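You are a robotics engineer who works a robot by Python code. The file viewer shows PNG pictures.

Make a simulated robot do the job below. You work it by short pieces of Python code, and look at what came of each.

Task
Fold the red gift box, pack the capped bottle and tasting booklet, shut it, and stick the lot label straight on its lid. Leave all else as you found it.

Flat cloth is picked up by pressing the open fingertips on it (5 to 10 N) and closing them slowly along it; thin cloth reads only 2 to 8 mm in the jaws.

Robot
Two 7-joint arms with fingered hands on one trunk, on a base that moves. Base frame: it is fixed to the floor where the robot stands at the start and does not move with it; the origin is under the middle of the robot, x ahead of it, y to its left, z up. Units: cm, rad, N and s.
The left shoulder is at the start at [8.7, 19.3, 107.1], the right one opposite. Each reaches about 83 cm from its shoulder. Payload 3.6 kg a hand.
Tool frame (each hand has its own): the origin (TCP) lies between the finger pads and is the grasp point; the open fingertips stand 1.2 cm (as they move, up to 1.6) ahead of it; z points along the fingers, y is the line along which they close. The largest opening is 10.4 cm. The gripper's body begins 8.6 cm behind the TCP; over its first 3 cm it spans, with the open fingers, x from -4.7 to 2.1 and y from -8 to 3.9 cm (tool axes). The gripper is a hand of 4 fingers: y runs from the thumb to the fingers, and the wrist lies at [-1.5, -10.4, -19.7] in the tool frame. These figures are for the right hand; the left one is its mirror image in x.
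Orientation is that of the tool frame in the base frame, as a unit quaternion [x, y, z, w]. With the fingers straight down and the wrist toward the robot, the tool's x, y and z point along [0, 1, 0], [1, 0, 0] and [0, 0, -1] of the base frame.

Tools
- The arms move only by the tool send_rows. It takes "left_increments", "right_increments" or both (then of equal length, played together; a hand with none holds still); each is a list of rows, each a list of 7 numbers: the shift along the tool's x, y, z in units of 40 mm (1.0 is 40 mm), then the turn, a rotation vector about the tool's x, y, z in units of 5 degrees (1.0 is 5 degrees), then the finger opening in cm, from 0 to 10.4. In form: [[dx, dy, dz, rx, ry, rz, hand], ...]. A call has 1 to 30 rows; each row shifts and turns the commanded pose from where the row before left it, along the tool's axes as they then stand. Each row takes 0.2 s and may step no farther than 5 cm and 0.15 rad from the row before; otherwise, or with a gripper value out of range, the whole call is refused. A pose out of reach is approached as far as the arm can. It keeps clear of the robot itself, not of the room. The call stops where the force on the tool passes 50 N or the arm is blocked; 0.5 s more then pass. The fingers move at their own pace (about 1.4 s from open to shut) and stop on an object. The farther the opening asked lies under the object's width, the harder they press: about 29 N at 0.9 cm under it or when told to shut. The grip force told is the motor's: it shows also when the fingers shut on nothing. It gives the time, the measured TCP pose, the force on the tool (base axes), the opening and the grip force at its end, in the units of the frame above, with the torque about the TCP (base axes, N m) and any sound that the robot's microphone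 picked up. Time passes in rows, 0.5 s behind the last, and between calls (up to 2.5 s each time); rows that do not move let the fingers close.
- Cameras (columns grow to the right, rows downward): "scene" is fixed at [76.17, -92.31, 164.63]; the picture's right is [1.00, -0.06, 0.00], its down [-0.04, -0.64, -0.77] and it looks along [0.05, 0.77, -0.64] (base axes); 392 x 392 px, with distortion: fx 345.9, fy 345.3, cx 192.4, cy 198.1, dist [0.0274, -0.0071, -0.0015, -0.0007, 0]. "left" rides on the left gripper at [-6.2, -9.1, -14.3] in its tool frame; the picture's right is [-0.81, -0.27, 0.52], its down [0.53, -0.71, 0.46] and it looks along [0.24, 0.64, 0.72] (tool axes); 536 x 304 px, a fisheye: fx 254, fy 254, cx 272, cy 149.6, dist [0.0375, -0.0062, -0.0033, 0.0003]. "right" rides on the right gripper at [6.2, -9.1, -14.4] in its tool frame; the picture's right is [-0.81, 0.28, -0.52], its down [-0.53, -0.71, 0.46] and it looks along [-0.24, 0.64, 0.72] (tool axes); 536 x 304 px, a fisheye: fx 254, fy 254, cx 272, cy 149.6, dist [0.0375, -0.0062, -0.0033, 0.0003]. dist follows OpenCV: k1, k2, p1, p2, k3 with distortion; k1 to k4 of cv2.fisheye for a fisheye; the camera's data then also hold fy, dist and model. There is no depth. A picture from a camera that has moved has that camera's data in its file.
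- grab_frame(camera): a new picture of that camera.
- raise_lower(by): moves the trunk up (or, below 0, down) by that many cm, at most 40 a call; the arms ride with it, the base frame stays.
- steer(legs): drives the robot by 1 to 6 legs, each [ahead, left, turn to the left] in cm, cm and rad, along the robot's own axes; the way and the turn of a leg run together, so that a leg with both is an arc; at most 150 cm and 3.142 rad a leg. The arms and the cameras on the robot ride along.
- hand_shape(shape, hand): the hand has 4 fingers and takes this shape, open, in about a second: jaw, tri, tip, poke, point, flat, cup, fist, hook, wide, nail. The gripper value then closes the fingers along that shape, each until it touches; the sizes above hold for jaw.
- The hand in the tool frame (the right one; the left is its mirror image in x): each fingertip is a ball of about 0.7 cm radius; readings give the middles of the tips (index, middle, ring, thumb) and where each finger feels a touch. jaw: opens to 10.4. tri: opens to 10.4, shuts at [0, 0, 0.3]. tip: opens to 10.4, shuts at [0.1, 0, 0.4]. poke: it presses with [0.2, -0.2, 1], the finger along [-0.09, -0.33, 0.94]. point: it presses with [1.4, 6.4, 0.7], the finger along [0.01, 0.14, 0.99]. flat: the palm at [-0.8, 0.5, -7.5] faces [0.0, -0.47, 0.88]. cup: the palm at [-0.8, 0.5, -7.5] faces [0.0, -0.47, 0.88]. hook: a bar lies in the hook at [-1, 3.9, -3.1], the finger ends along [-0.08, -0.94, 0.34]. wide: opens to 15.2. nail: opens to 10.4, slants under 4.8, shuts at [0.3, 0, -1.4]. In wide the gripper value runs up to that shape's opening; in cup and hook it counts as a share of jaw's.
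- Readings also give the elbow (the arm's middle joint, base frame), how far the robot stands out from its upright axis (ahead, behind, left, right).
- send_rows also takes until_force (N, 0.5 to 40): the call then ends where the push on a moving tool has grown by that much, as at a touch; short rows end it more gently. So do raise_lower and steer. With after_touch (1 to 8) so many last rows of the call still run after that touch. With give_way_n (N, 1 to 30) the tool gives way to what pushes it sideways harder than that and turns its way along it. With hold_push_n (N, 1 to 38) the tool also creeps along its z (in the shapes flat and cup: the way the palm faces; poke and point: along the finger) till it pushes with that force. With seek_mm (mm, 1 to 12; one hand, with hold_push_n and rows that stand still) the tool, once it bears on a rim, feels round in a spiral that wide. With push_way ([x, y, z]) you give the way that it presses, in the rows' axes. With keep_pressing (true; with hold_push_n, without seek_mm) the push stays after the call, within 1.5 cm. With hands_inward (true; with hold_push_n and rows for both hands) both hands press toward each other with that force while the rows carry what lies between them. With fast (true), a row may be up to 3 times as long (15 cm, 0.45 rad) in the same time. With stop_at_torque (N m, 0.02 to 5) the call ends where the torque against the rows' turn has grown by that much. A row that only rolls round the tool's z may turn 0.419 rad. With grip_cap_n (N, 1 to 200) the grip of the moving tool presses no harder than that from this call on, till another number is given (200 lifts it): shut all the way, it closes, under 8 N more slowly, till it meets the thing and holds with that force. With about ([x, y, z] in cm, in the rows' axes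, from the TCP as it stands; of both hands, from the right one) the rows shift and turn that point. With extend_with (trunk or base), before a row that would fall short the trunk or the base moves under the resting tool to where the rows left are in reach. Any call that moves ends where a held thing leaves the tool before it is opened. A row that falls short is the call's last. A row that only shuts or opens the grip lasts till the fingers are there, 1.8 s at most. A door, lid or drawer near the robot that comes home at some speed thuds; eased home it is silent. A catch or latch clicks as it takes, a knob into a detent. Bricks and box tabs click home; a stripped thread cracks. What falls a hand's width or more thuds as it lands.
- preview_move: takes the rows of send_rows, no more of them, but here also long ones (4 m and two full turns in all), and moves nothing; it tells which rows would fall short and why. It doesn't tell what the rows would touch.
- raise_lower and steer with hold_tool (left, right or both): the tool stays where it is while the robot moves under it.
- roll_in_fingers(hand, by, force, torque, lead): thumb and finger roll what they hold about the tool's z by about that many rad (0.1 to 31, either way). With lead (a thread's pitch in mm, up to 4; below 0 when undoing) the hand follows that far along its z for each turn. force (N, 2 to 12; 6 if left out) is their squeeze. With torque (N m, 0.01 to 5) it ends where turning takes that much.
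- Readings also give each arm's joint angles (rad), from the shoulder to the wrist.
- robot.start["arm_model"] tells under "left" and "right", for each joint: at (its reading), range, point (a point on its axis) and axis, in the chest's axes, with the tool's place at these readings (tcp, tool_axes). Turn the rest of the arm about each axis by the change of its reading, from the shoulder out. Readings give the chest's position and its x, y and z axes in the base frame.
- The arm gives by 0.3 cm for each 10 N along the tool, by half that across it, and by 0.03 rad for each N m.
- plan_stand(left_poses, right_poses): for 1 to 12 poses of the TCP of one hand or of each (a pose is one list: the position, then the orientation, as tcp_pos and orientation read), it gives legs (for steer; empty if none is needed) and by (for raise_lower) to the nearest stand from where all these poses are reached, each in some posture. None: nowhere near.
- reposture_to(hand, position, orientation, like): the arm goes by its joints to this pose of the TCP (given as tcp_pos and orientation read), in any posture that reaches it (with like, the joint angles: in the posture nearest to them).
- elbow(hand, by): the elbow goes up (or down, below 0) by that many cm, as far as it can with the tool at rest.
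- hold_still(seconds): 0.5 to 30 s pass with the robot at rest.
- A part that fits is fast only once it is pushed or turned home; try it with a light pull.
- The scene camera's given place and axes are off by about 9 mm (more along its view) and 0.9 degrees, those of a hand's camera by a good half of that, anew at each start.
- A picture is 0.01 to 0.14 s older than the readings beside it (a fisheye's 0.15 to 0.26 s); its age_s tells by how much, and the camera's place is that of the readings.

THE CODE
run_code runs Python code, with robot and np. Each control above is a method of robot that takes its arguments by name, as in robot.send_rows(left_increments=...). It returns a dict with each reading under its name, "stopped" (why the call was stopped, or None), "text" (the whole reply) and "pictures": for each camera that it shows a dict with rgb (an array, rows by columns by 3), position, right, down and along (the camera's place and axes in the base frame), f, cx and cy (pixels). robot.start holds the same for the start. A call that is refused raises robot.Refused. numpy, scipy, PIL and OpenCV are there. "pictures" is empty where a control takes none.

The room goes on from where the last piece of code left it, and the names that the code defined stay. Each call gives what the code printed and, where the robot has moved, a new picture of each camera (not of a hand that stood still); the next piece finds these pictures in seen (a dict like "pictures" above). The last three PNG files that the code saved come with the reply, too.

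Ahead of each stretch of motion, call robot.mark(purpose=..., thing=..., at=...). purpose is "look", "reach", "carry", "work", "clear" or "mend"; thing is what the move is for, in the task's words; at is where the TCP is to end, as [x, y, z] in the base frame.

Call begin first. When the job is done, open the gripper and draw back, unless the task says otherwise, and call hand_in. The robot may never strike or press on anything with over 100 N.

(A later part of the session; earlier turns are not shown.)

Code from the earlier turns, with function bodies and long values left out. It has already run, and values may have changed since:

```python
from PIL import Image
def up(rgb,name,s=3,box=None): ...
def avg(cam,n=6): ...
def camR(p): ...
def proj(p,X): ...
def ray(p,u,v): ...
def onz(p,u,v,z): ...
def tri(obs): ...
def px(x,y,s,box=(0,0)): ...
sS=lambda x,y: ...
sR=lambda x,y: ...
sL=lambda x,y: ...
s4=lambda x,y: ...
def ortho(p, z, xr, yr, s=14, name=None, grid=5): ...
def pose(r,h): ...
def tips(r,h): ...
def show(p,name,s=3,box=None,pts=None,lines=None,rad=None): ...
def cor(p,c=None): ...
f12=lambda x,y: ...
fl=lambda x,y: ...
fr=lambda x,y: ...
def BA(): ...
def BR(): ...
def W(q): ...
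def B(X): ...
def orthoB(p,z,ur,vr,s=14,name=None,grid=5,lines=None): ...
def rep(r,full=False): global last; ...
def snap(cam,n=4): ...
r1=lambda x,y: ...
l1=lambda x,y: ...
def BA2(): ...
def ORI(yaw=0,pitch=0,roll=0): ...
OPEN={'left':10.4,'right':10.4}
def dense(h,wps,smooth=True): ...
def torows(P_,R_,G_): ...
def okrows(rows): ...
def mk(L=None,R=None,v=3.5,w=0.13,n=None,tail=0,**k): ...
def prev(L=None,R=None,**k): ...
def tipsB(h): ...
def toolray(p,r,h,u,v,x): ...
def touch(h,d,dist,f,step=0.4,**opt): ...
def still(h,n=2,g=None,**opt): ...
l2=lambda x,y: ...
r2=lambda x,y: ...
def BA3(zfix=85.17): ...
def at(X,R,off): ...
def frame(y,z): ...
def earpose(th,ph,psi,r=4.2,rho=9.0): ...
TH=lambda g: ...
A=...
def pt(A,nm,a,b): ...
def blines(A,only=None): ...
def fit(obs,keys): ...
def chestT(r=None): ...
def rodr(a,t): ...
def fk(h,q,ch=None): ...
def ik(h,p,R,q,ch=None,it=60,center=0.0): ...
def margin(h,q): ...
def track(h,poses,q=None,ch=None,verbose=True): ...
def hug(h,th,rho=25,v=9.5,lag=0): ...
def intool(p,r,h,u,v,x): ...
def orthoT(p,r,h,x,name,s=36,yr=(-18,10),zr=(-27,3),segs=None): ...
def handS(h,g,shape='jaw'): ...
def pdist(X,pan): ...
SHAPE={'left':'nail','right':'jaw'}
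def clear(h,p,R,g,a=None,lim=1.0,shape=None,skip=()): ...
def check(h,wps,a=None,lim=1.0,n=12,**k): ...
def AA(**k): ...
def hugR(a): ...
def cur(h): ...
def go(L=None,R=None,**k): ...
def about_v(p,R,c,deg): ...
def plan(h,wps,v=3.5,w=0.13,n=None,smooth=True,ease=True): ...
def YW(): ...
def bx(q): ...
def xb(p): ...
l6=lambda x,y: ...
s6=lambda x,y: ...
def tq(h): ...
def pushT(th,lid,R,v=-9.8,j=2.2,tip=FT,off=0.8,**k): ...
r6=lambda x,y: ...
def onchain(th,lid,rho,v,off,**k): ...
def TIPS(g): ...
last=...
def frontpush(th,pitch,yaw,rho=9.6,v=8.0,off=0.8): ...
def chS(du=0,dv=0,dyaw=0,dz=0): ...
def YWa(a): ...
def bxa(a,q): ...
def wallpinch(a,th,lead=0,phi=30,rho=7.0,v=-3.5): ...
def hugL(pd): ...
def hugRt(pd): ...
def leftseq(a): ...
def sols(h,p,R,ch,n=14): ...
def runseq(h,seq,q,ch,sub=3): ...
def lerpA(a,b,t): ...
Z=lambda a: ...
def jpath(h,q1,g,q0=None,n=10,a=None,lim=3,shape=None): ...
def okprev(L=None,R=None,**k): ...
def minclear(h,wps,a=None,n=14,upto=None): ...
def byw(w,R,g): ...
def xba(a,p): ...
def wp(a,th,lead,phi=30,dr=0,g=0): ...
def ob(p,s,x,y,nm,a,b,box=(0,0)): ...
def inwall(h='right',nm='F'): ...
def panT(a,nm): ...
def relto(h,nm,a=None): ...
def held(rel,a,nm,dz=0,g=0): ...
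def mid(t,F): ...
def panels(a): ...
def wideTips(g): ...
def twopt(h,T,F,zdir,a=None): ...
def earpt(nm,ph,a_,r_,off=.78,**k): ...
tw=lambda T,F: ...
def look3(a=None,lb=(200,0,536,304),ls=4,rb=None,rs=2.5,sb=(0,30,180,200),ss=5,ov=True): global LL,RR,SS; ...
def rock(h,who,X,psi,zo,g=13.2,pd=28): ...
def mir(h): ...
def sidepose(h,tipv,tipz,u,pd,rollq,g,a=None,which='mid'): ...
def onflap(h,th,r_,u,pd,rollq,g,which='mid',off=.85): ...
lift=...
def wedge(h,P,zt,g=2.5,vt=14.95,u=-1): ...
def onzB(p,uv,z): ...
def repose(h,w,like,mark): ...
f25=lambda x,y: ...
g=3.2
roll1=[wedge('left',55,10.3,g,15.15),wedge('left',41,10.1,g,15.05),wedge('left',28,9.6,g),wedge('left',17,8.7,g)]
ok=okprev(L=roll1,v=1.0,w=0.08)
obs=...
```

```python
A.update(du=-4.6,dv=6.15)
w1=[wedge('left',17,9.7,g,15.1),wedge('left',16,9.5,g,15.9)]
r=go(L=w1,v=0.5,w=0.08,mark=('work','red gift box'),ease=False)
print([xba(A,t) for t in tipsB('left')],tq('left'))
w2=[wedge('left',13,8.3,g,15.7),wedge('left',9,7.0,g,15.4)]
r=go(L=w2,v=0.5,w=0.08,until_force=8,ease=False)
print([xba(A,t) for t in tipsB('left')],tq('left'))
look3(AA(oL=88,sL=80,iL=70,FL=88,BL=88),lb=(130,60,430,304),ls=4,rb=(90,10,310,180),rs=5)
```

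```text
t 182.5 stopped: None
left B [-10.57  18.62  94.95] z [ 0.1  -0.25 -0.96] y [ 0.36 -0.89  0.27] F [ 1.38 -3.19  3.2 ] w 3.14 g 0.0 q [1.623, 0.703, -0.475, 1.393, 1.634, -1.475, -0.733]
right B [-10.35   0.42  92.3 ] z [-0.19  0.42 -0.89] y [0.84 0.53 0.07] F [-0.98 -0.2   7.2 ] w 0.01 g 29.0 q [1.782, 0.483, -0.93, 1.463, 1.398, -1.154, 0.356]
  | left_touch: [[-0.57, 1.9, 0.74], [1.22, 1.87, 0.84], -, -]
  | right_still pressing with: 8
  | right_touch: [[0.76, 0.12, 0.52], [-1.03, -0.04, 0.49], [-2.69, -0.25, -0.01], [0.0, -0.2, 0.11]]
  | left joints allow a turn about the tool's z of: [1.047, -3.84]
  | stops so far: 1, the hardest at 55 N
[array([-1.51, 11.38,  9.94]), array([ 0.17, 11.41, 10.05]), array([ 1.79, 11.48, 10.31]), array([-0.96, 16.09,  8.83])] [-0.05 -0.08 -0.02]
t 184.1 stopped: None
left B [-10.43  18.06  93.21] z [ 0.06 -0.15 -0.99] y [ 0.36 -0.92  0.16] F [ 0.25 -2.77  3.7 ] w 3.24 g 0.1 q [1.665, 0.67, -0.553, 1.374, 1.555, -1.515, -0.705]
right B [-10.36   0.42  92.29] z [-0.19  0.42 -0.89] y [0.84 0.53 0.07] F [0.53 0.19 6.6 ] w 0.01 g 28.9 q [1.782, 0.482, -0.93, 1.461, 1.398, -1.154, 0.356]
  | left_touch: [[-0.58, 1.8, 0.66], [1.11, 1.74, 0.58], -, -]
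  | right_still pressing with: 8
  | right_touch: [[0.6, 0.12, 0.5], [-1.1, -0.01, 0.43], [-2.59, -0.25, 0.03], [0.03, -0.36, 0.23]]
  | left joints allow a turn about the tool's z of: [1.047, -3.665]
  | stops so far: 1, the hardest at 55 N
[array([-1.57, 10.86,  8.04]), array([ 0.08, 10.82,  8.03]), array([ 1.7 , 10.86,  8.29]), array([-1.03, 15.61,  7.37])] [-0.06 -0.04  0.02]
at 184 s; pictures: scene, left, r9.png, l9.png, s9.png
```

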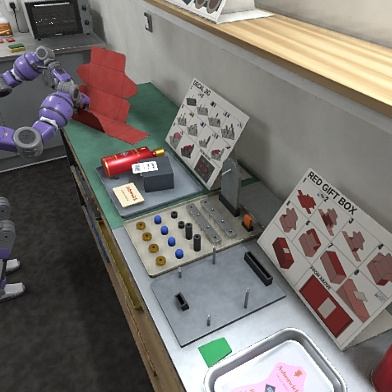

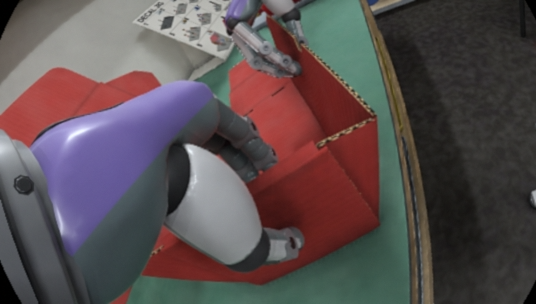

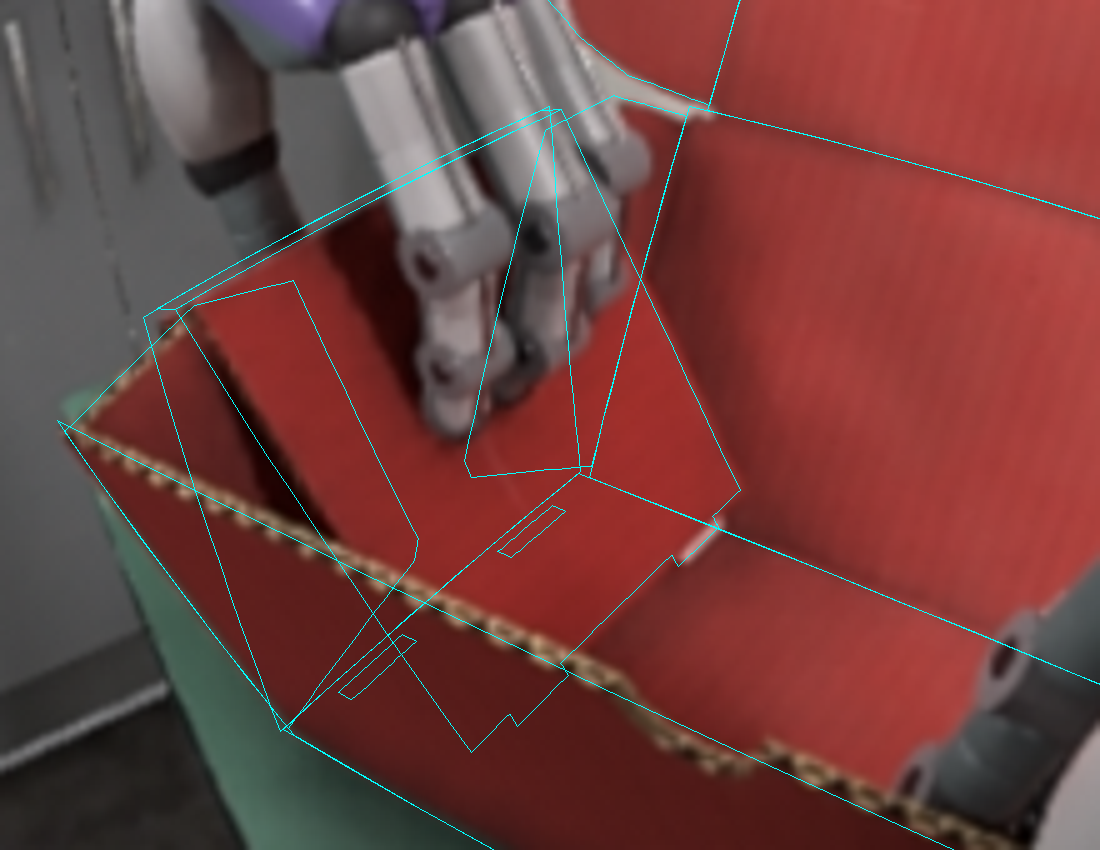

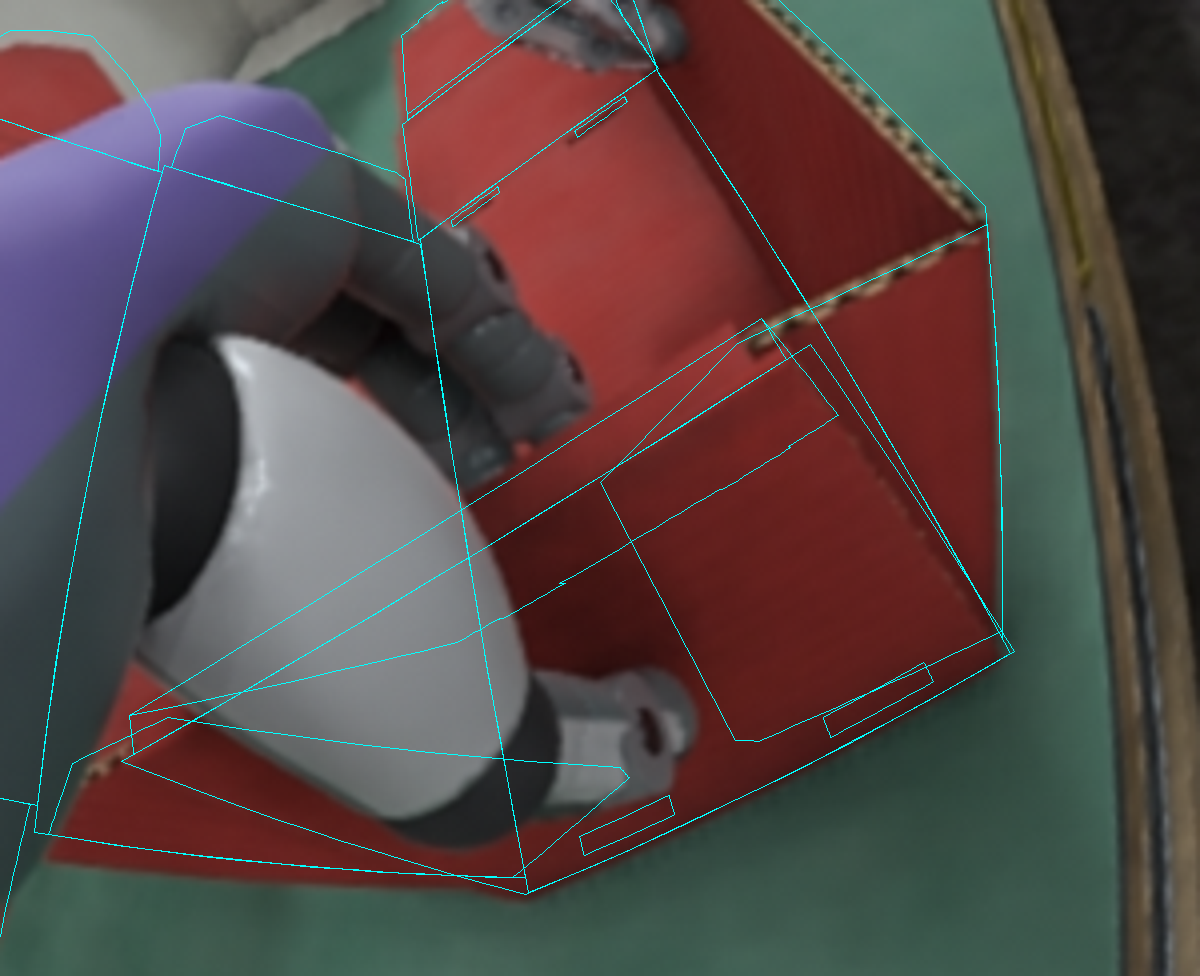

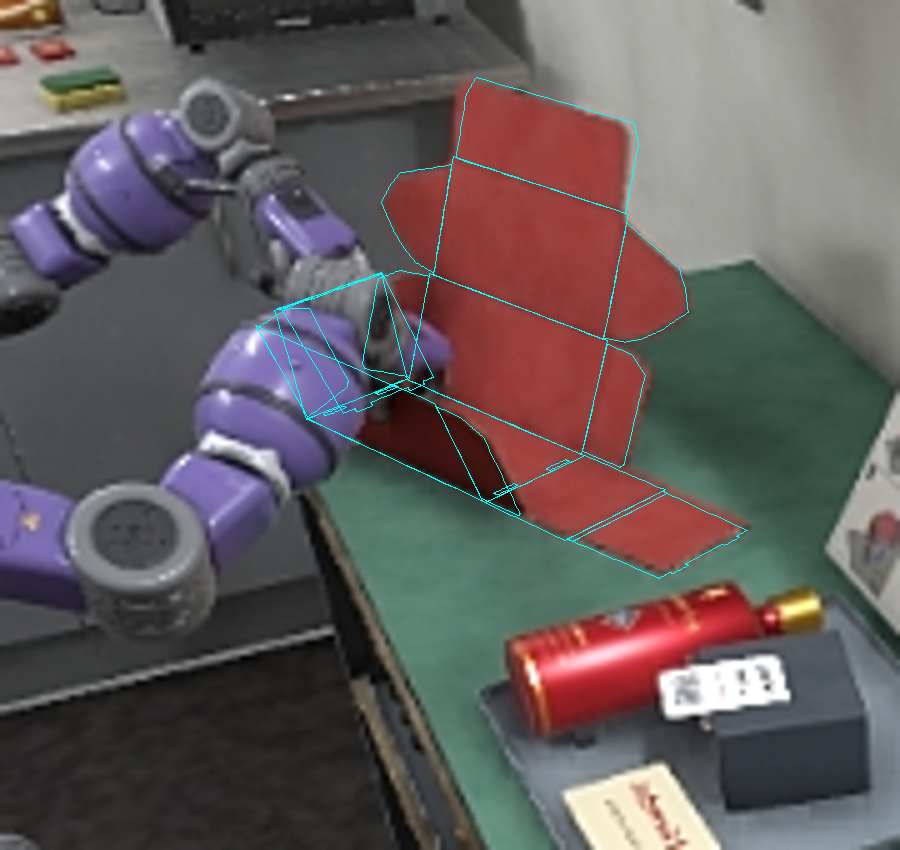

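```python
w3=[wedge('left',5,5.8,g,15.2),wedge('left',1,4.6,g,15.05)]
r=go(L=w3,v=0.6,w=0.08,until_force=9,ease=False,mark=('work','red gift box'))
print([xba(A,t) for t in tipsB('left')],tq('left'))
if not r['stopped']:
    # close while the hand shifts so that the thumb stays on the outer wall
    w4=[wedge('left',0,4.6,1.9,15.0),wedge('left',0,4.6,0.7,14.95)]
    r=go(L=[(*w,4) for w in w4],ease=False,tail=2)
    print([xba(A,t) for t in tipsB('left')],tq('left'))
look3(AA(oL=90,sL=90,iL=90,FL=90,BL=90),lb=(130,60,430,304),ls=4,rb=(90,10,310,180),rs=5)
```

```text
t 185.8 stopped: None
left B [-10.18  17.65  90.21] z [ 0.   -0.02 -1.  ] y [ 0.37 -0.93  0.02] F [ 1.88 -3.53  8.1 ] w 3.27 g 0.1 q [1.695, 0.63, -0.642, 1.344, 1.459, -1.548, -0.682]
right B [-10.37   0.4   92.28] z [-0.19  0.42 -0.89] y [0.84 0.53 0.07] F [-0.53 -0.19  7.  ] w 0.01 g 29.5 q [1.78, 0.483, -0.929, 1.463, 1.398, -1.154, 0.356]
  | left_touch: [[-0.51, 1.97, 0.61], [1.13, 1.9, 0.61], -, [0.06, -1.93, 0.29]]
  | right_still pressing with: 8
  | right_touch: [[0.73, 0.08, 0.48], [-1.11, 0.0, 0.57], [-2.54, -0.24, 0.01], [0.04, -0.27, 0.25]]
  | left joints allow a turn about the tool's z of: [1.047, -3.491]
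  | stops so far: 1, the hardest at 55 N
[array([-1.42, 10.35,  4.52]), array([ 0.17, 10.3 ,  4.71]), array([ 1.78, 10.37,  4.95]), array([-0.85, 15.29,  4.65])] [-0.14 -0.07 -0.02]
t 188.0 stopped: None
left B [-10.71  18.25  90.  ] z [-0.   -0.01 -1.  ] y [ 0.36 -0.93  0.  ] F [-0.38 -9.76  5.7 ] w 2.64 g 29.4 q [1.7, 0.66, -0.667, 1.36, 1.482, -1.546, -0.686]
right B [-10.3    0.53  92.28] z [-0.19  0.42 -0.89] y [0.84 0.54 0.07] F [0.85 5.12 8.8 ] w 0.01 g 29.3 q [1.782, 0.478, -0.929, 1.463, 1.398, -1.152, 0.356]
  | left_mean force: [4.54, -9.55, 5.43]
  | left_touch: [[-0.54, 1.91, 0.49], [1.12, 1.82, 0.5], [2.68, 1.68, 0.27], [0.03, -1.24, 0.18]]
  | right_mean force: [-1.34, 5.44, 8.33]
  | right_still pressing with: 8
  | right_touch: [[0.74, 0.11, 0.51], [-1.05, 0.02, 0.46], [-2.65, -0.17, -0.01], [-0.02, -0.3, 0.2]]
  | left joints allow a turn about the tool's z of: [1.047, -3.665]
  | stops so far: 1, the hardest at 55 N
[array([-1.76, 11.29,  4.46]), array([-0.09, 11.3 ,  4.55]), array([ 1.52, 11.33,  4.86]), array([-1.26, 15.3 ,  4.6 ])] [-0.19 -0.07 -0.19]
at 188 s; pictures: scene, left, r9.png, l9.png, s9.png
```

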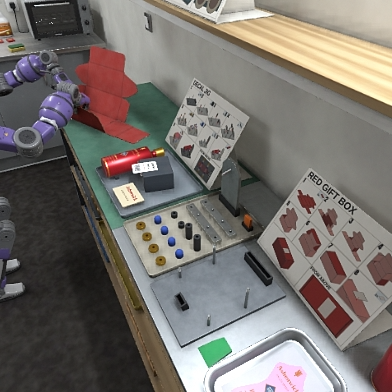

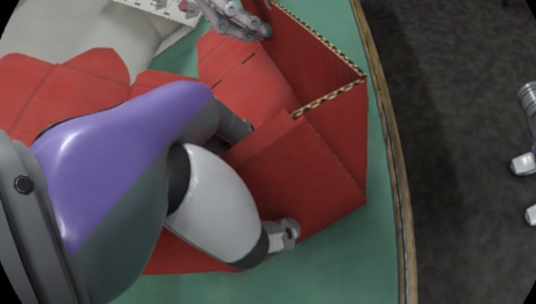

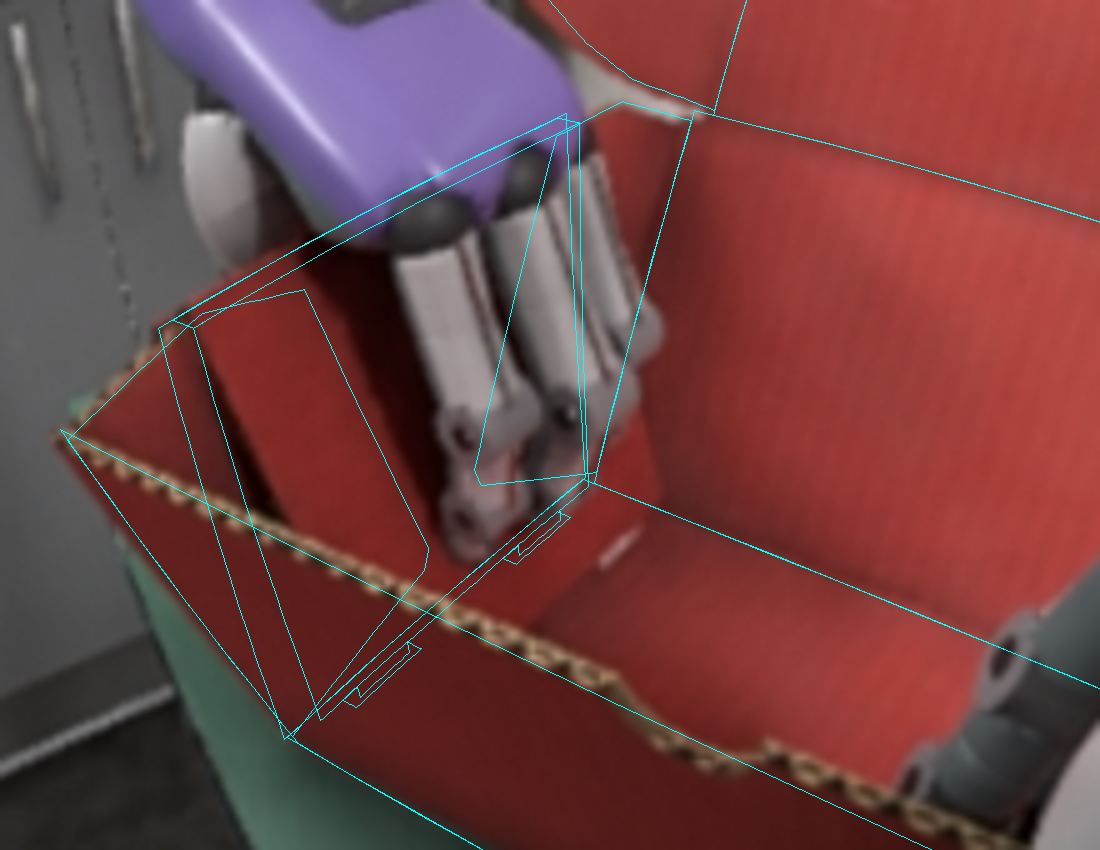

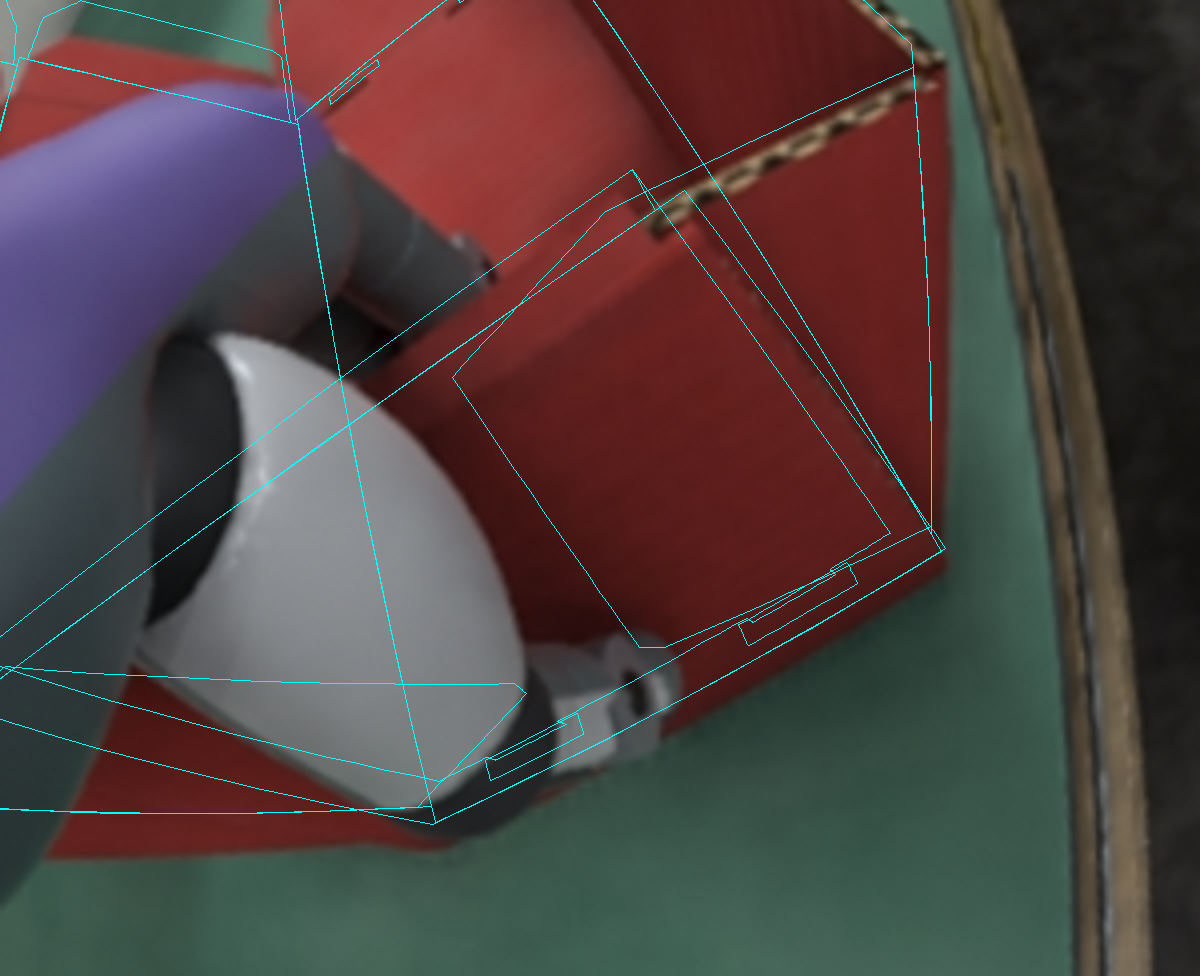

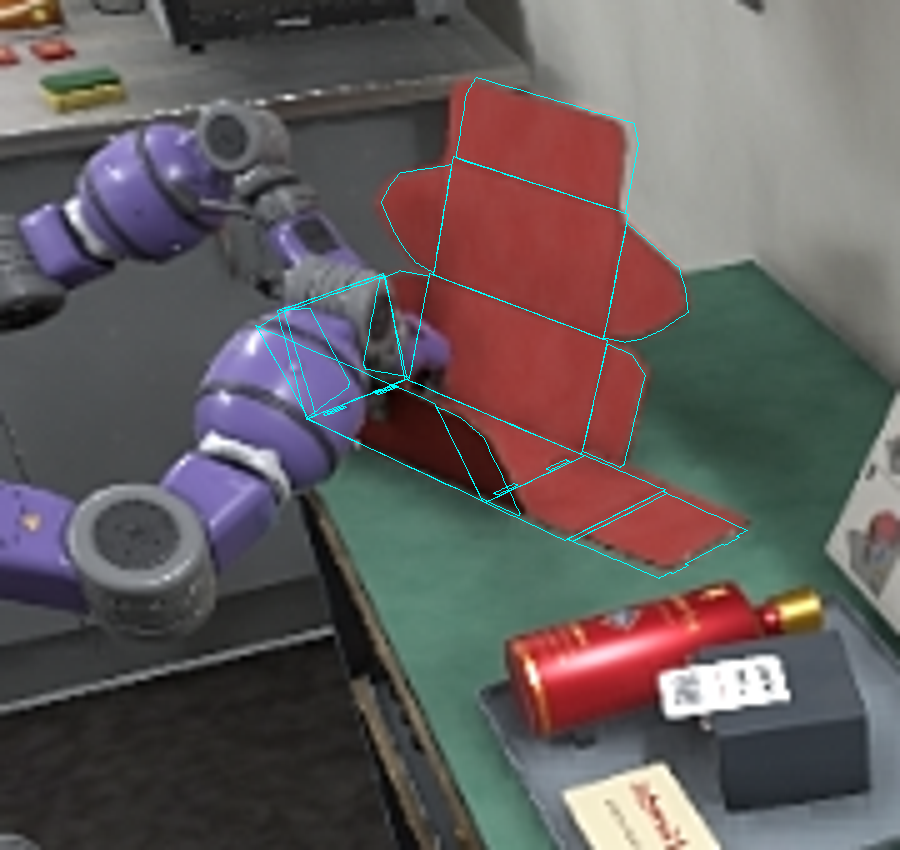

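```python
RR=snap('right',10); LL=snap('left',10)
def enh(rgb,name,s,box,gam=0.7):
    a=rgb[box[1]:box[3],box[0]:box[2]].astype(float)/255; a=np.clip(a**gam,0,1); im=Image.fromarray((a*255).astype(np.uint8)); im=im.resize((int(im.width*s),int(im.height*s)),Image.LANCZOS); im.save(name)
enh(RR['rgb'],'r9.png',9,(95,40,235,150)); enh(LL['rgb'],'l9.png',8,(220,65,380,215))
```

```text
at 188 s; pictures: r9.png, l9.png
```

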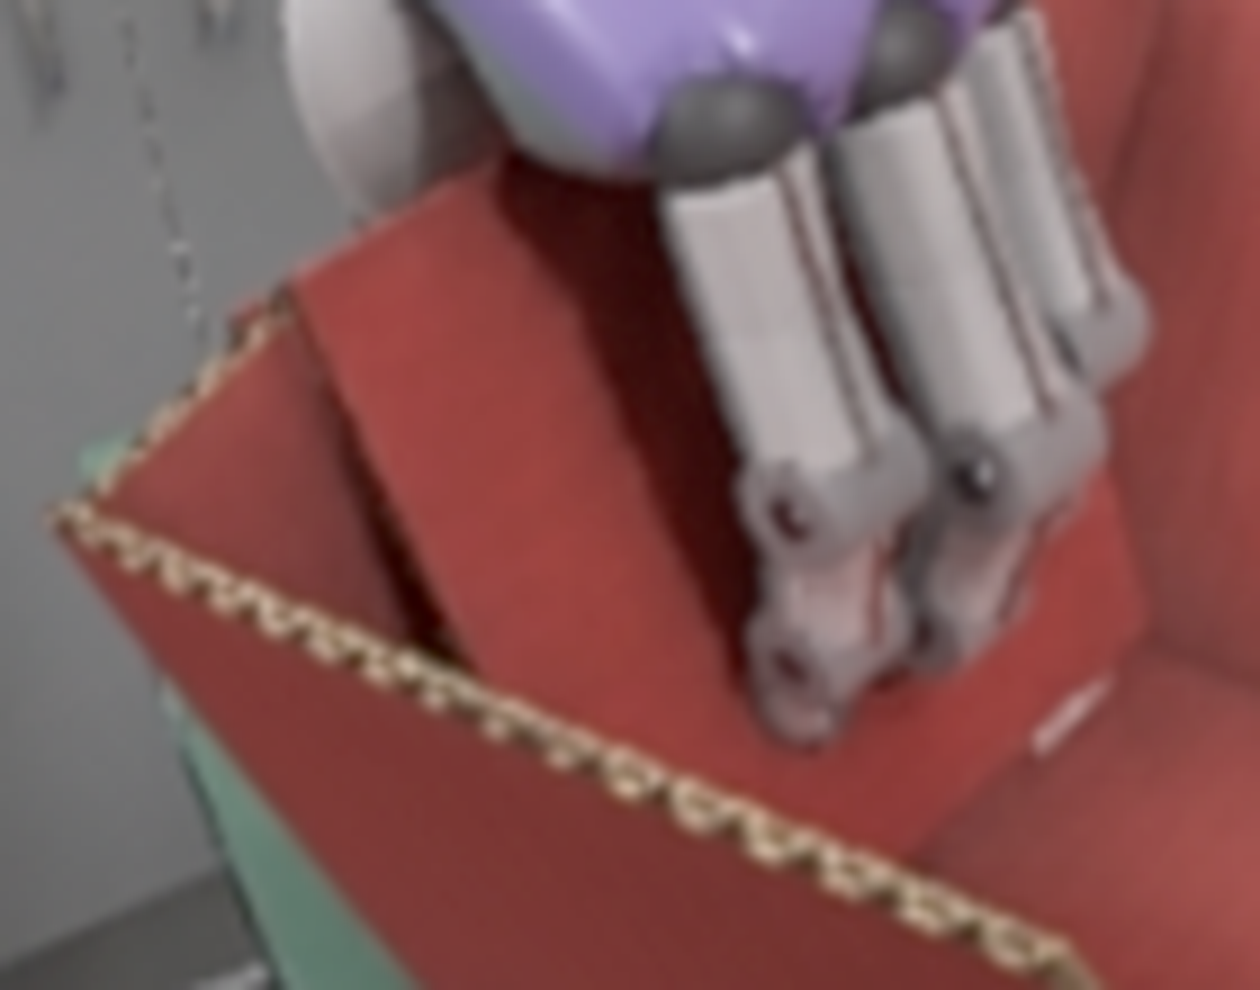

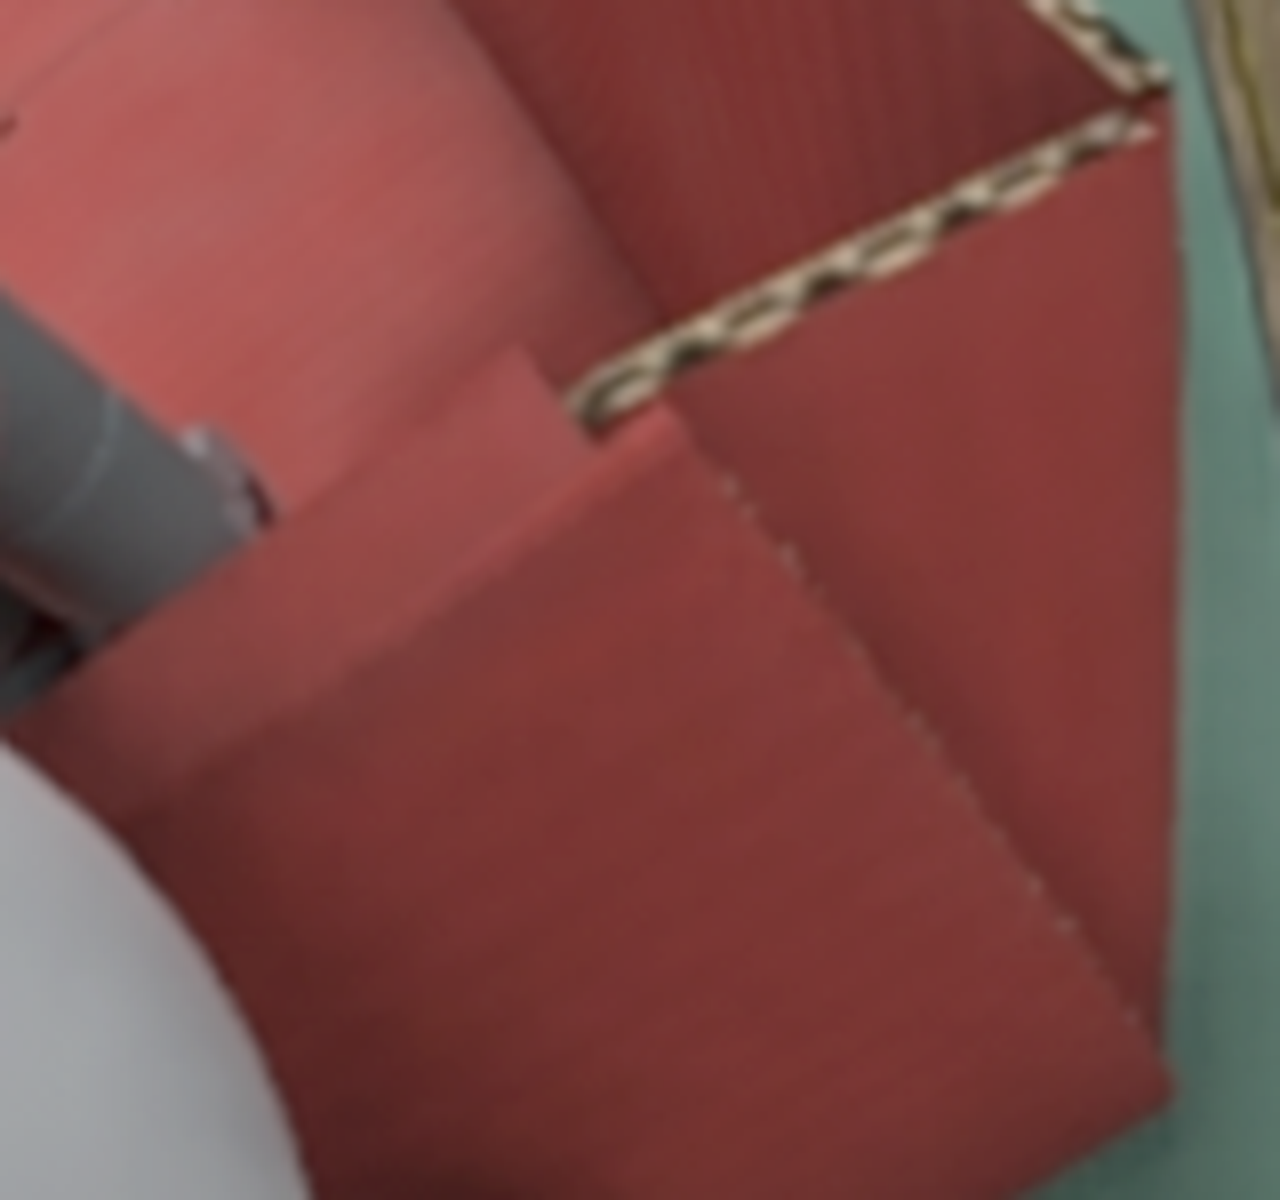

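```python
A.update(oL=90,sL=60,iL=105,FL=90,BL=90)
b1=(95,40); b2=(220,65)
obs=[ob(RR,9,293,282,'iL',-5.95,0,b1),ob(RR,9,232,318,'oL',-6.3,11.45,b1),ob(RR,9,1143,615,'iL',5.55,11.05,b1),ob(RR,9,1072,716,'iL',3.25,11.25,b1),ob(RR,9,52,517,'F',13.8,11.35,b1),
 ob(LL,8,516,345,'sL',-5.95,.7,b2),ob(LL,8,598,440,'sL',-5.95,0,b2),ob(LL,8,675,415,'oL',-6.3,11.45,b2),ob(LL,8,1172,1095,'oL',-6.3,0,b2),ob(LL,8,1160,85,'F',13.8,11.35,b2),ob(LL,4,447,848,'oL',6.3,0,(130,60))]
fit(obs,['du','dv','oL','sL','iL','F','dz'])
print('tab',xba(A,pt(A,'iL',3.25,11.4)),'top',xba(A,pt(A,'iL',0,0)),'ear vertex',xba(A,pt(A,'FL',10.9,3.6)),[xba(A,t) for t in tipsB('left')])
show(cor(RR),'r9.png',s=8,box=(95,40,235,150),lines=blines(A)); show(cor(LL),'l9.png',s=7,box=(220,65,380,215),lines=blines(A))
```

```text
{'du': -4.57, 'dv': 6.48, 'oL': 89.79, 'sL': 58.96, 'iL': 105.21, 'F': 73.8, 'dz': -0.11} res [-0.8  0.3  0.5 -0.1  0.7  0.5 -0.6 -0.9 -0.8 -0.   1.  -0.9  0.2  1.6 -2.1 -0.3  0.4 -0.1  0.   0.7 -3.5 -2.3]
tab [ 3.25 10.49  0.75] top [-0.   13.64 11.7 ] ear vertex [-5.78 13.8  11.36] [array([-1.91, 10.99,  4.46]), array([-0.24, 11.01,  4.55]), array([ 1.37, 11.04,  4.86]), array([-1.41, 15.01,  4.6 ])]
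at 188 s; pictures: r9.png, l9.png
```

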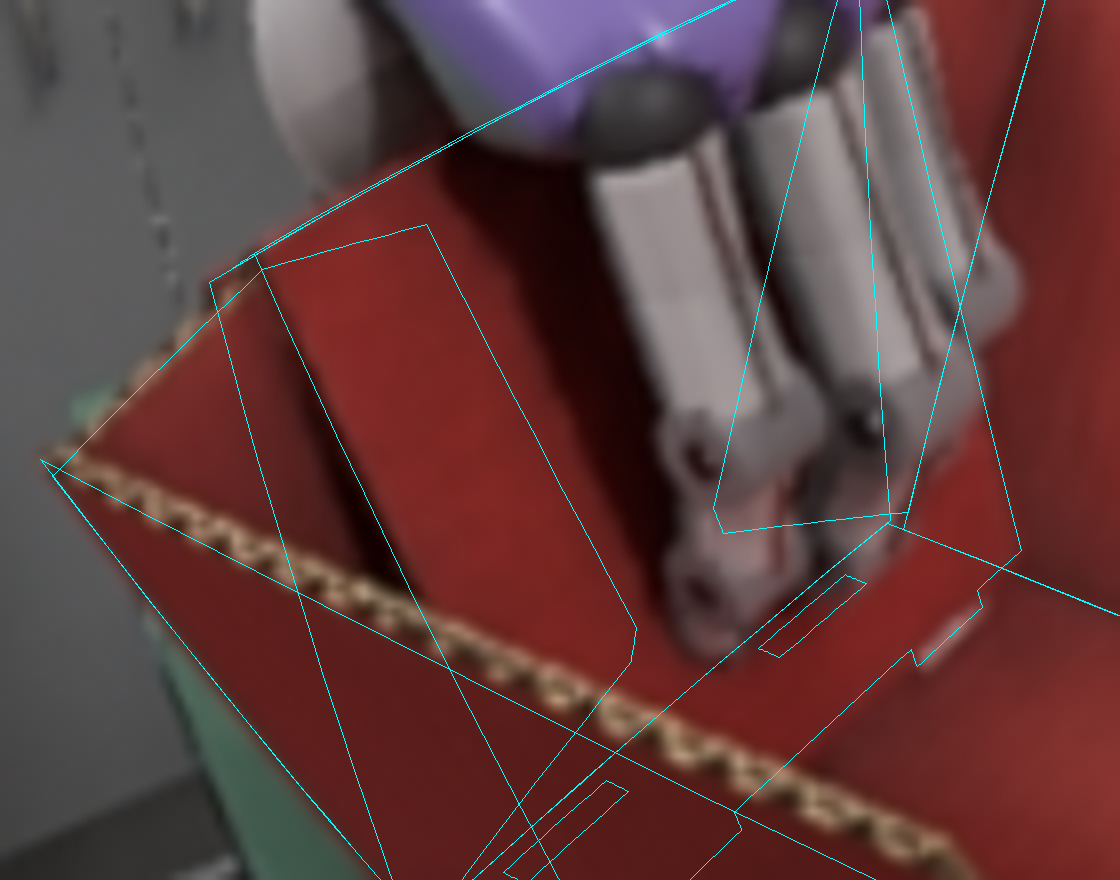

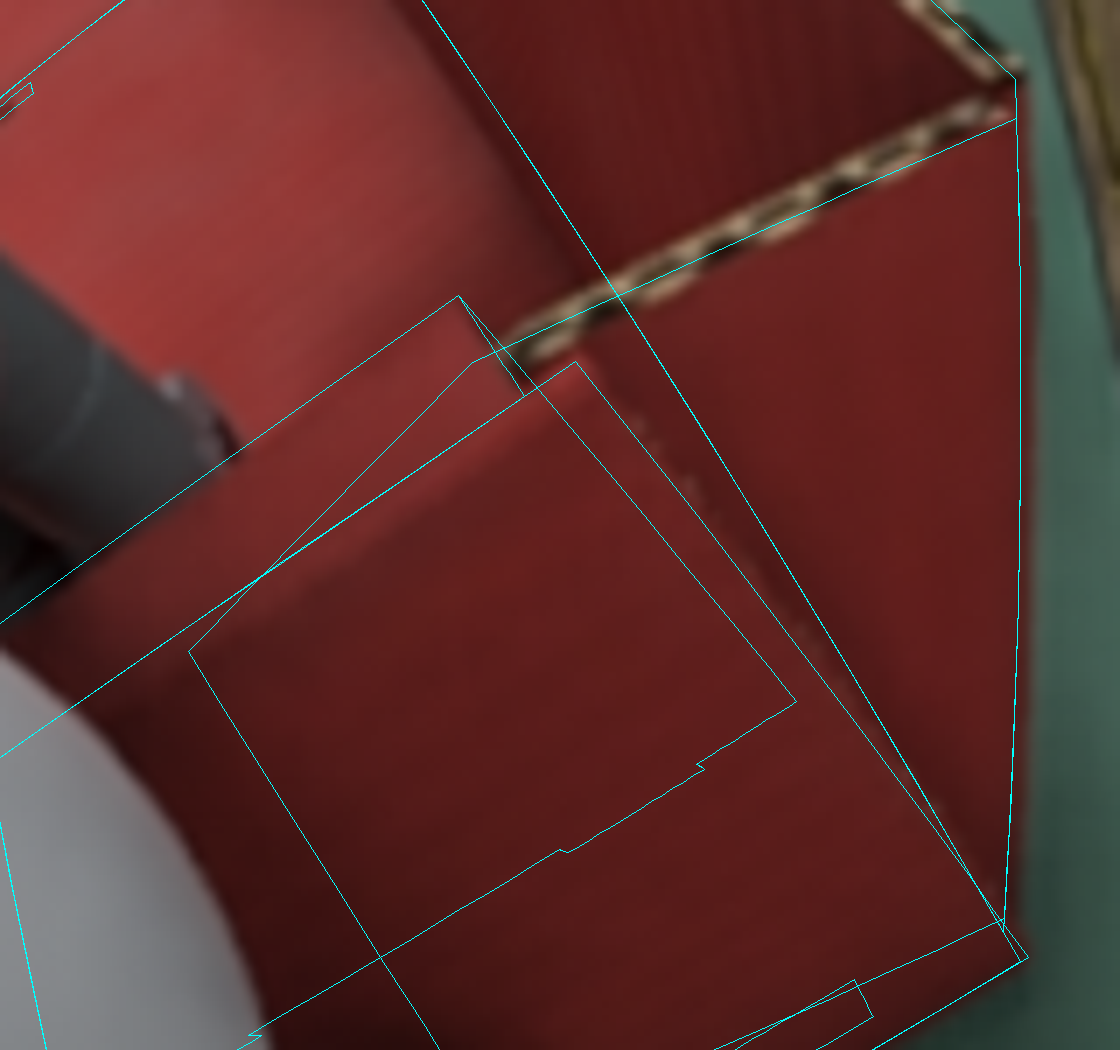

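```python
A['dz']=0.0
RELL=relto('left','oL'); print(RELL[0])
def moved(**k): return AA(**k)
for cand in(dict(du=-9.5,dv=5,yaw=0),dict(du=-9,dv=5,yaw=-5),dict(du=-9.5,dv=6,yaw=4)):
    a=AA(**cand); w=held(RELL,a,'oL'); print(cand); q=track('left',[held(RELL,lerpA(A,a,t),'oL') for t in(.5,1)])
    sq=[sidepose('right',27,9,0,25,0,10,a),sidepose('right',18,4,0,28,0,10,a),sidepose('right',12,4,0,28,0,10,a),sidepose('right',12,7,0,15,0,10,a)]
    q=track('right',sq)
```

```text
[-1.35  4.83  1.01]
{'du': -9.5, 'dv': 5, 'yaw': 0}
left [-10.85  18.46  90.  ] err 0.00 margin 0.53 [ 1.87  0.71 -0.97  1.25  1.74 -1.48 -0.9 ] elbow [-37.79  37.92 102.05] wrist [-11.33  29.   109.72]
left [-10.85  18.21  90.  ] err 0.00 margin 0.46 [ 1.96  0.67 -1.08  1.12  1.85 -1.55 -1.12] elbow [-36.53  36.54 103.63] wrist [ -9.34  28.66 109.72]
right [ -9.5  -22.34  93.99] err 0.00 margin 0.97 [ 1.26  0.83 -0.29  1.46  1.77 -1.03  0.45] elbow [-47.55 -41.61  92.27] wrist [-19.95 -40.85 100.96]
right [ -9.5  -13.35  89.01] err 0.00 margin 0.91 [ 1.2   0.71 -0.4   1.6   1.5  -0.89  0.6 ] elbow [-46.89 -38.53  89.05] wrist [-19.95 -31.47  96.94]
right [-9.5  -7.35 89.01] err 0.00 margin 0.85 [ 1.24  0.63 -0.5   1.67  1.33 -0.84  0.78] elbow [-45.34 -36.37  88.32] wrist [-19.95 -25.47  96.94]
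right [-9.5  -7.31 91.93] err 0.00 margin 0.87 [ 1.16  0.56 -0.37  1.64  1.5  -0.8   0.7 ] elbow [-46.17 -34.85  86.38] wrist [-19.95 -26.74  95.59]
{'du': -9, 'dv': 5, 'yaw': -5}
left [-10.04  18.61  90.  ] err 0.00 margin 0.50 [ 1.9   0.68 -0.99  1.16  1.75 -1.51 -0.98] elbow [-37.    36.96 102.52] wrist [-10.07  29.16 109.72]
left [-9.19 18.28 90.  ] err 0.00 margin 0.38 [ 2.01  0.57 -1.11  0.91  1.86 -1.62 -1.29] elbow [-34.8   33.82 104.67] wrist [ -6.78  28.55 109.72]
right [-11.38 -22.24  93.99] err 0.00 margin 0.87 [ 1.14  0.94 -0.29  1.65  1.74 -0.87  0.6 ] elbow [-50.87 -43.83  92.76] wrist [-23.4  -39.77 100.96]
right [-10.6  -13.28  89.01] err 0.00 margin 0.78 [ 1.16  0.81 -0.48  1.74  1.4  -0.75  0.81] elbow [-48.74 -40.71  89.99] wrist [-22.58 -30.42  96.94]
right [-10.08  -7.31  89.01] err 0.00 margin 0.74 [ 1.23  0.7  -0.57  1.77  1.18 -0.75  1.  ] elbow [-46.37 -38.    88.97] wrist [-22.06 -24.44  96.94]
right [-10.07  -7.26  91.93] err 0.00 margin 0.76 [ 1.15  0.66 -0.48  1.75  1.38 -0.64  0.91] elbow [-47.42 -37.31  87.44] wrist [-22.17 -25.71  95.59]
{'du': -9.5, 'dv': 6, 'yaw': 4}
left [-11.29  18.82  90.  ] err 0.00 margin 0.54 [ 1.86  0.74 -0.96  1.3   1.73 -1.46 -0.85] elbow [-38.39  38.64 101.8 ] wrist [-12.14  29.33 109.72]
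left [-11.77  19.09  90.  ] err 0.00 margin 0.50 [ 1.92  0.73 -1.06  1.22  1.84 -1.51 -1.03] elbow [-37.83  38.27 103.14] wrist [-10.99  29.61 109.72]
right [ -7.59 -21.28  93.99] err 0.00 margin 0.88 [ 1.37  0.74 -0.33  1.3   1.77 -1.13  0.35] elbow [-44.47 -39.54  92.76] wrist [-16.72 -40.47 100.96]
right [ -8.22 -12.31  89.01] err 0.00 margin 1.03 [ 1.27  0.63 -0.4   1.48  1.55 -0.97  0.49] elbow [-44.71 -36.6   89.13] wrist [-17.38 -31.11  96.94]
right [-8.64 -6.32 89.01] err 0.00 margin 0.95 [ 1.28  0.56 -0.49  1.56  1.4  -0.91  0.65] elbow [-43.75 -34.63  88.35] wrist [-17.79 -25.12  96.94]
right [-8.64 -6.28 91.93] err 0.00 margin 0.89 [ 1.22  0.49 -0.35  1.53  1.55 -0.9   0.59] elbow [-44.4  -32.9   86.48] wrist [-17.71 -26.4   95.59]
at 188 s; pictures: none, as the robot has not moved
```

```python
p,R=cur('right'); zt=R.apply([0,0,1])
robot.mark(purpose='clear',thing='red gift box',at=[round(float(x),1) for x in W(p-zt*9)])
r=still('right',1,g=2.5)
r=go(R=[(p-zt*4+[0,0,1],R,4),(p-zt*8+[0,0,3],R,7)],mark=('clear','red gift box'))
rep(robot.hand_shape(shape='wide',hand='right')); SHAPE['right']='wide'; OPEN['right']=15.2
look3(lb=None,ls=2,rs=2)
```

```text
t 189.5 stopped: None
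left B [-10.58  18.81  90.02] z [-0.  0. -1.] y [ 0.37 -0.93 -0.  ] F [ 1.24 -3.23  5.6 ] w 2.57 g 28.9 q [1.7, 0.665, -0.667, 1.36, 1.478, -1.548, -0.684]
right B [-10.42   0.36  91.79] z [-0.2   0.41 -0.89] y [0.84 0.54 0.06] F [ 0.03  0.76 -0.3 ] w 2.52 g 0.0 q [1.782, 0.478, -0.932, 1.454, 1.401, -1.162, 0.349]
  | left_mean force: [2.07, -4.83, 5.8]
  | left_touch: [[-0.6, 1.67, 0.49], [1.02, 1.64, 0.38], [2.8, 1.54, 0.17], [0.0, -1.43, 0.16]]
  | right_mean force: [-0.21, 1.84, 2.84]
  | right joints allow a turn about the tool's z of: [2.094, -1.222]
  | stops so far: 1, the hardest at 55 N
t 191.1 stopped: None
left B [-10.58  18.82  90.02] z [-0.  0. -1.] y [ 0.37 -0.93 -0.  ] F [ 1.25 -3.46  7.2 ] w 2.55 g 29.0 q [1.7, 0.665, -0.667, 1.361, 1.477, -1.548, -0.682]
right B [ -8.48  -2.76 102.45] z [-0.2   0.41 -0.89] y [0.84 0.54 0.06] F [ 0.21  0.45 -0.7 ] w 6.95 g 0.1 q [1.991, 0.445, -0.846, 1.283, 1.503, -1.358, 0.298]
  | left_touch: [[-0.58, 1.72, 0.51], [1.06, 1.65, 0.41], [2.62, 1.44, 0.18], [0.04, -1.46, 0.21]]
  | right joints allow a turn about the tool's z of: [1.92, -0.873]
  | stops so far: 1, the hardest at 55 N
t 192.0 stopped: None
left B [-10.58  18.82  90.01] z [-0.  0. -1.] y [ 0.37 -0.93 -0.  ] F [ 2.37 -3.43  6.7 ] w 2.55 g 29.0 q [1.7, 0.665, -0.667, 1.36, 1.477, -1.548, -0.684]
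right B [ -8.48  -2.75 102.42] z [-0.2   0.41 -0.89] y [0.84 0.54 0.06] F [ 0.18  0.14 -0.1 ] w 15.05 g 0.0 q [1.99, 0.445, -0.848, 1.285, 1.503, -1.356, 0.298]
  | left_touch: [[-0.6, 1.63, 0.51], [1.07, 1.61, 0.43], [2.73, 1.5, 0.08], [-0.01, -1.45, 0.14]]
  | stops so far: 1, the hardest at 55 N
at 192 s; pictures: scene, right, left, r9.png, l9.png, s9.png
```

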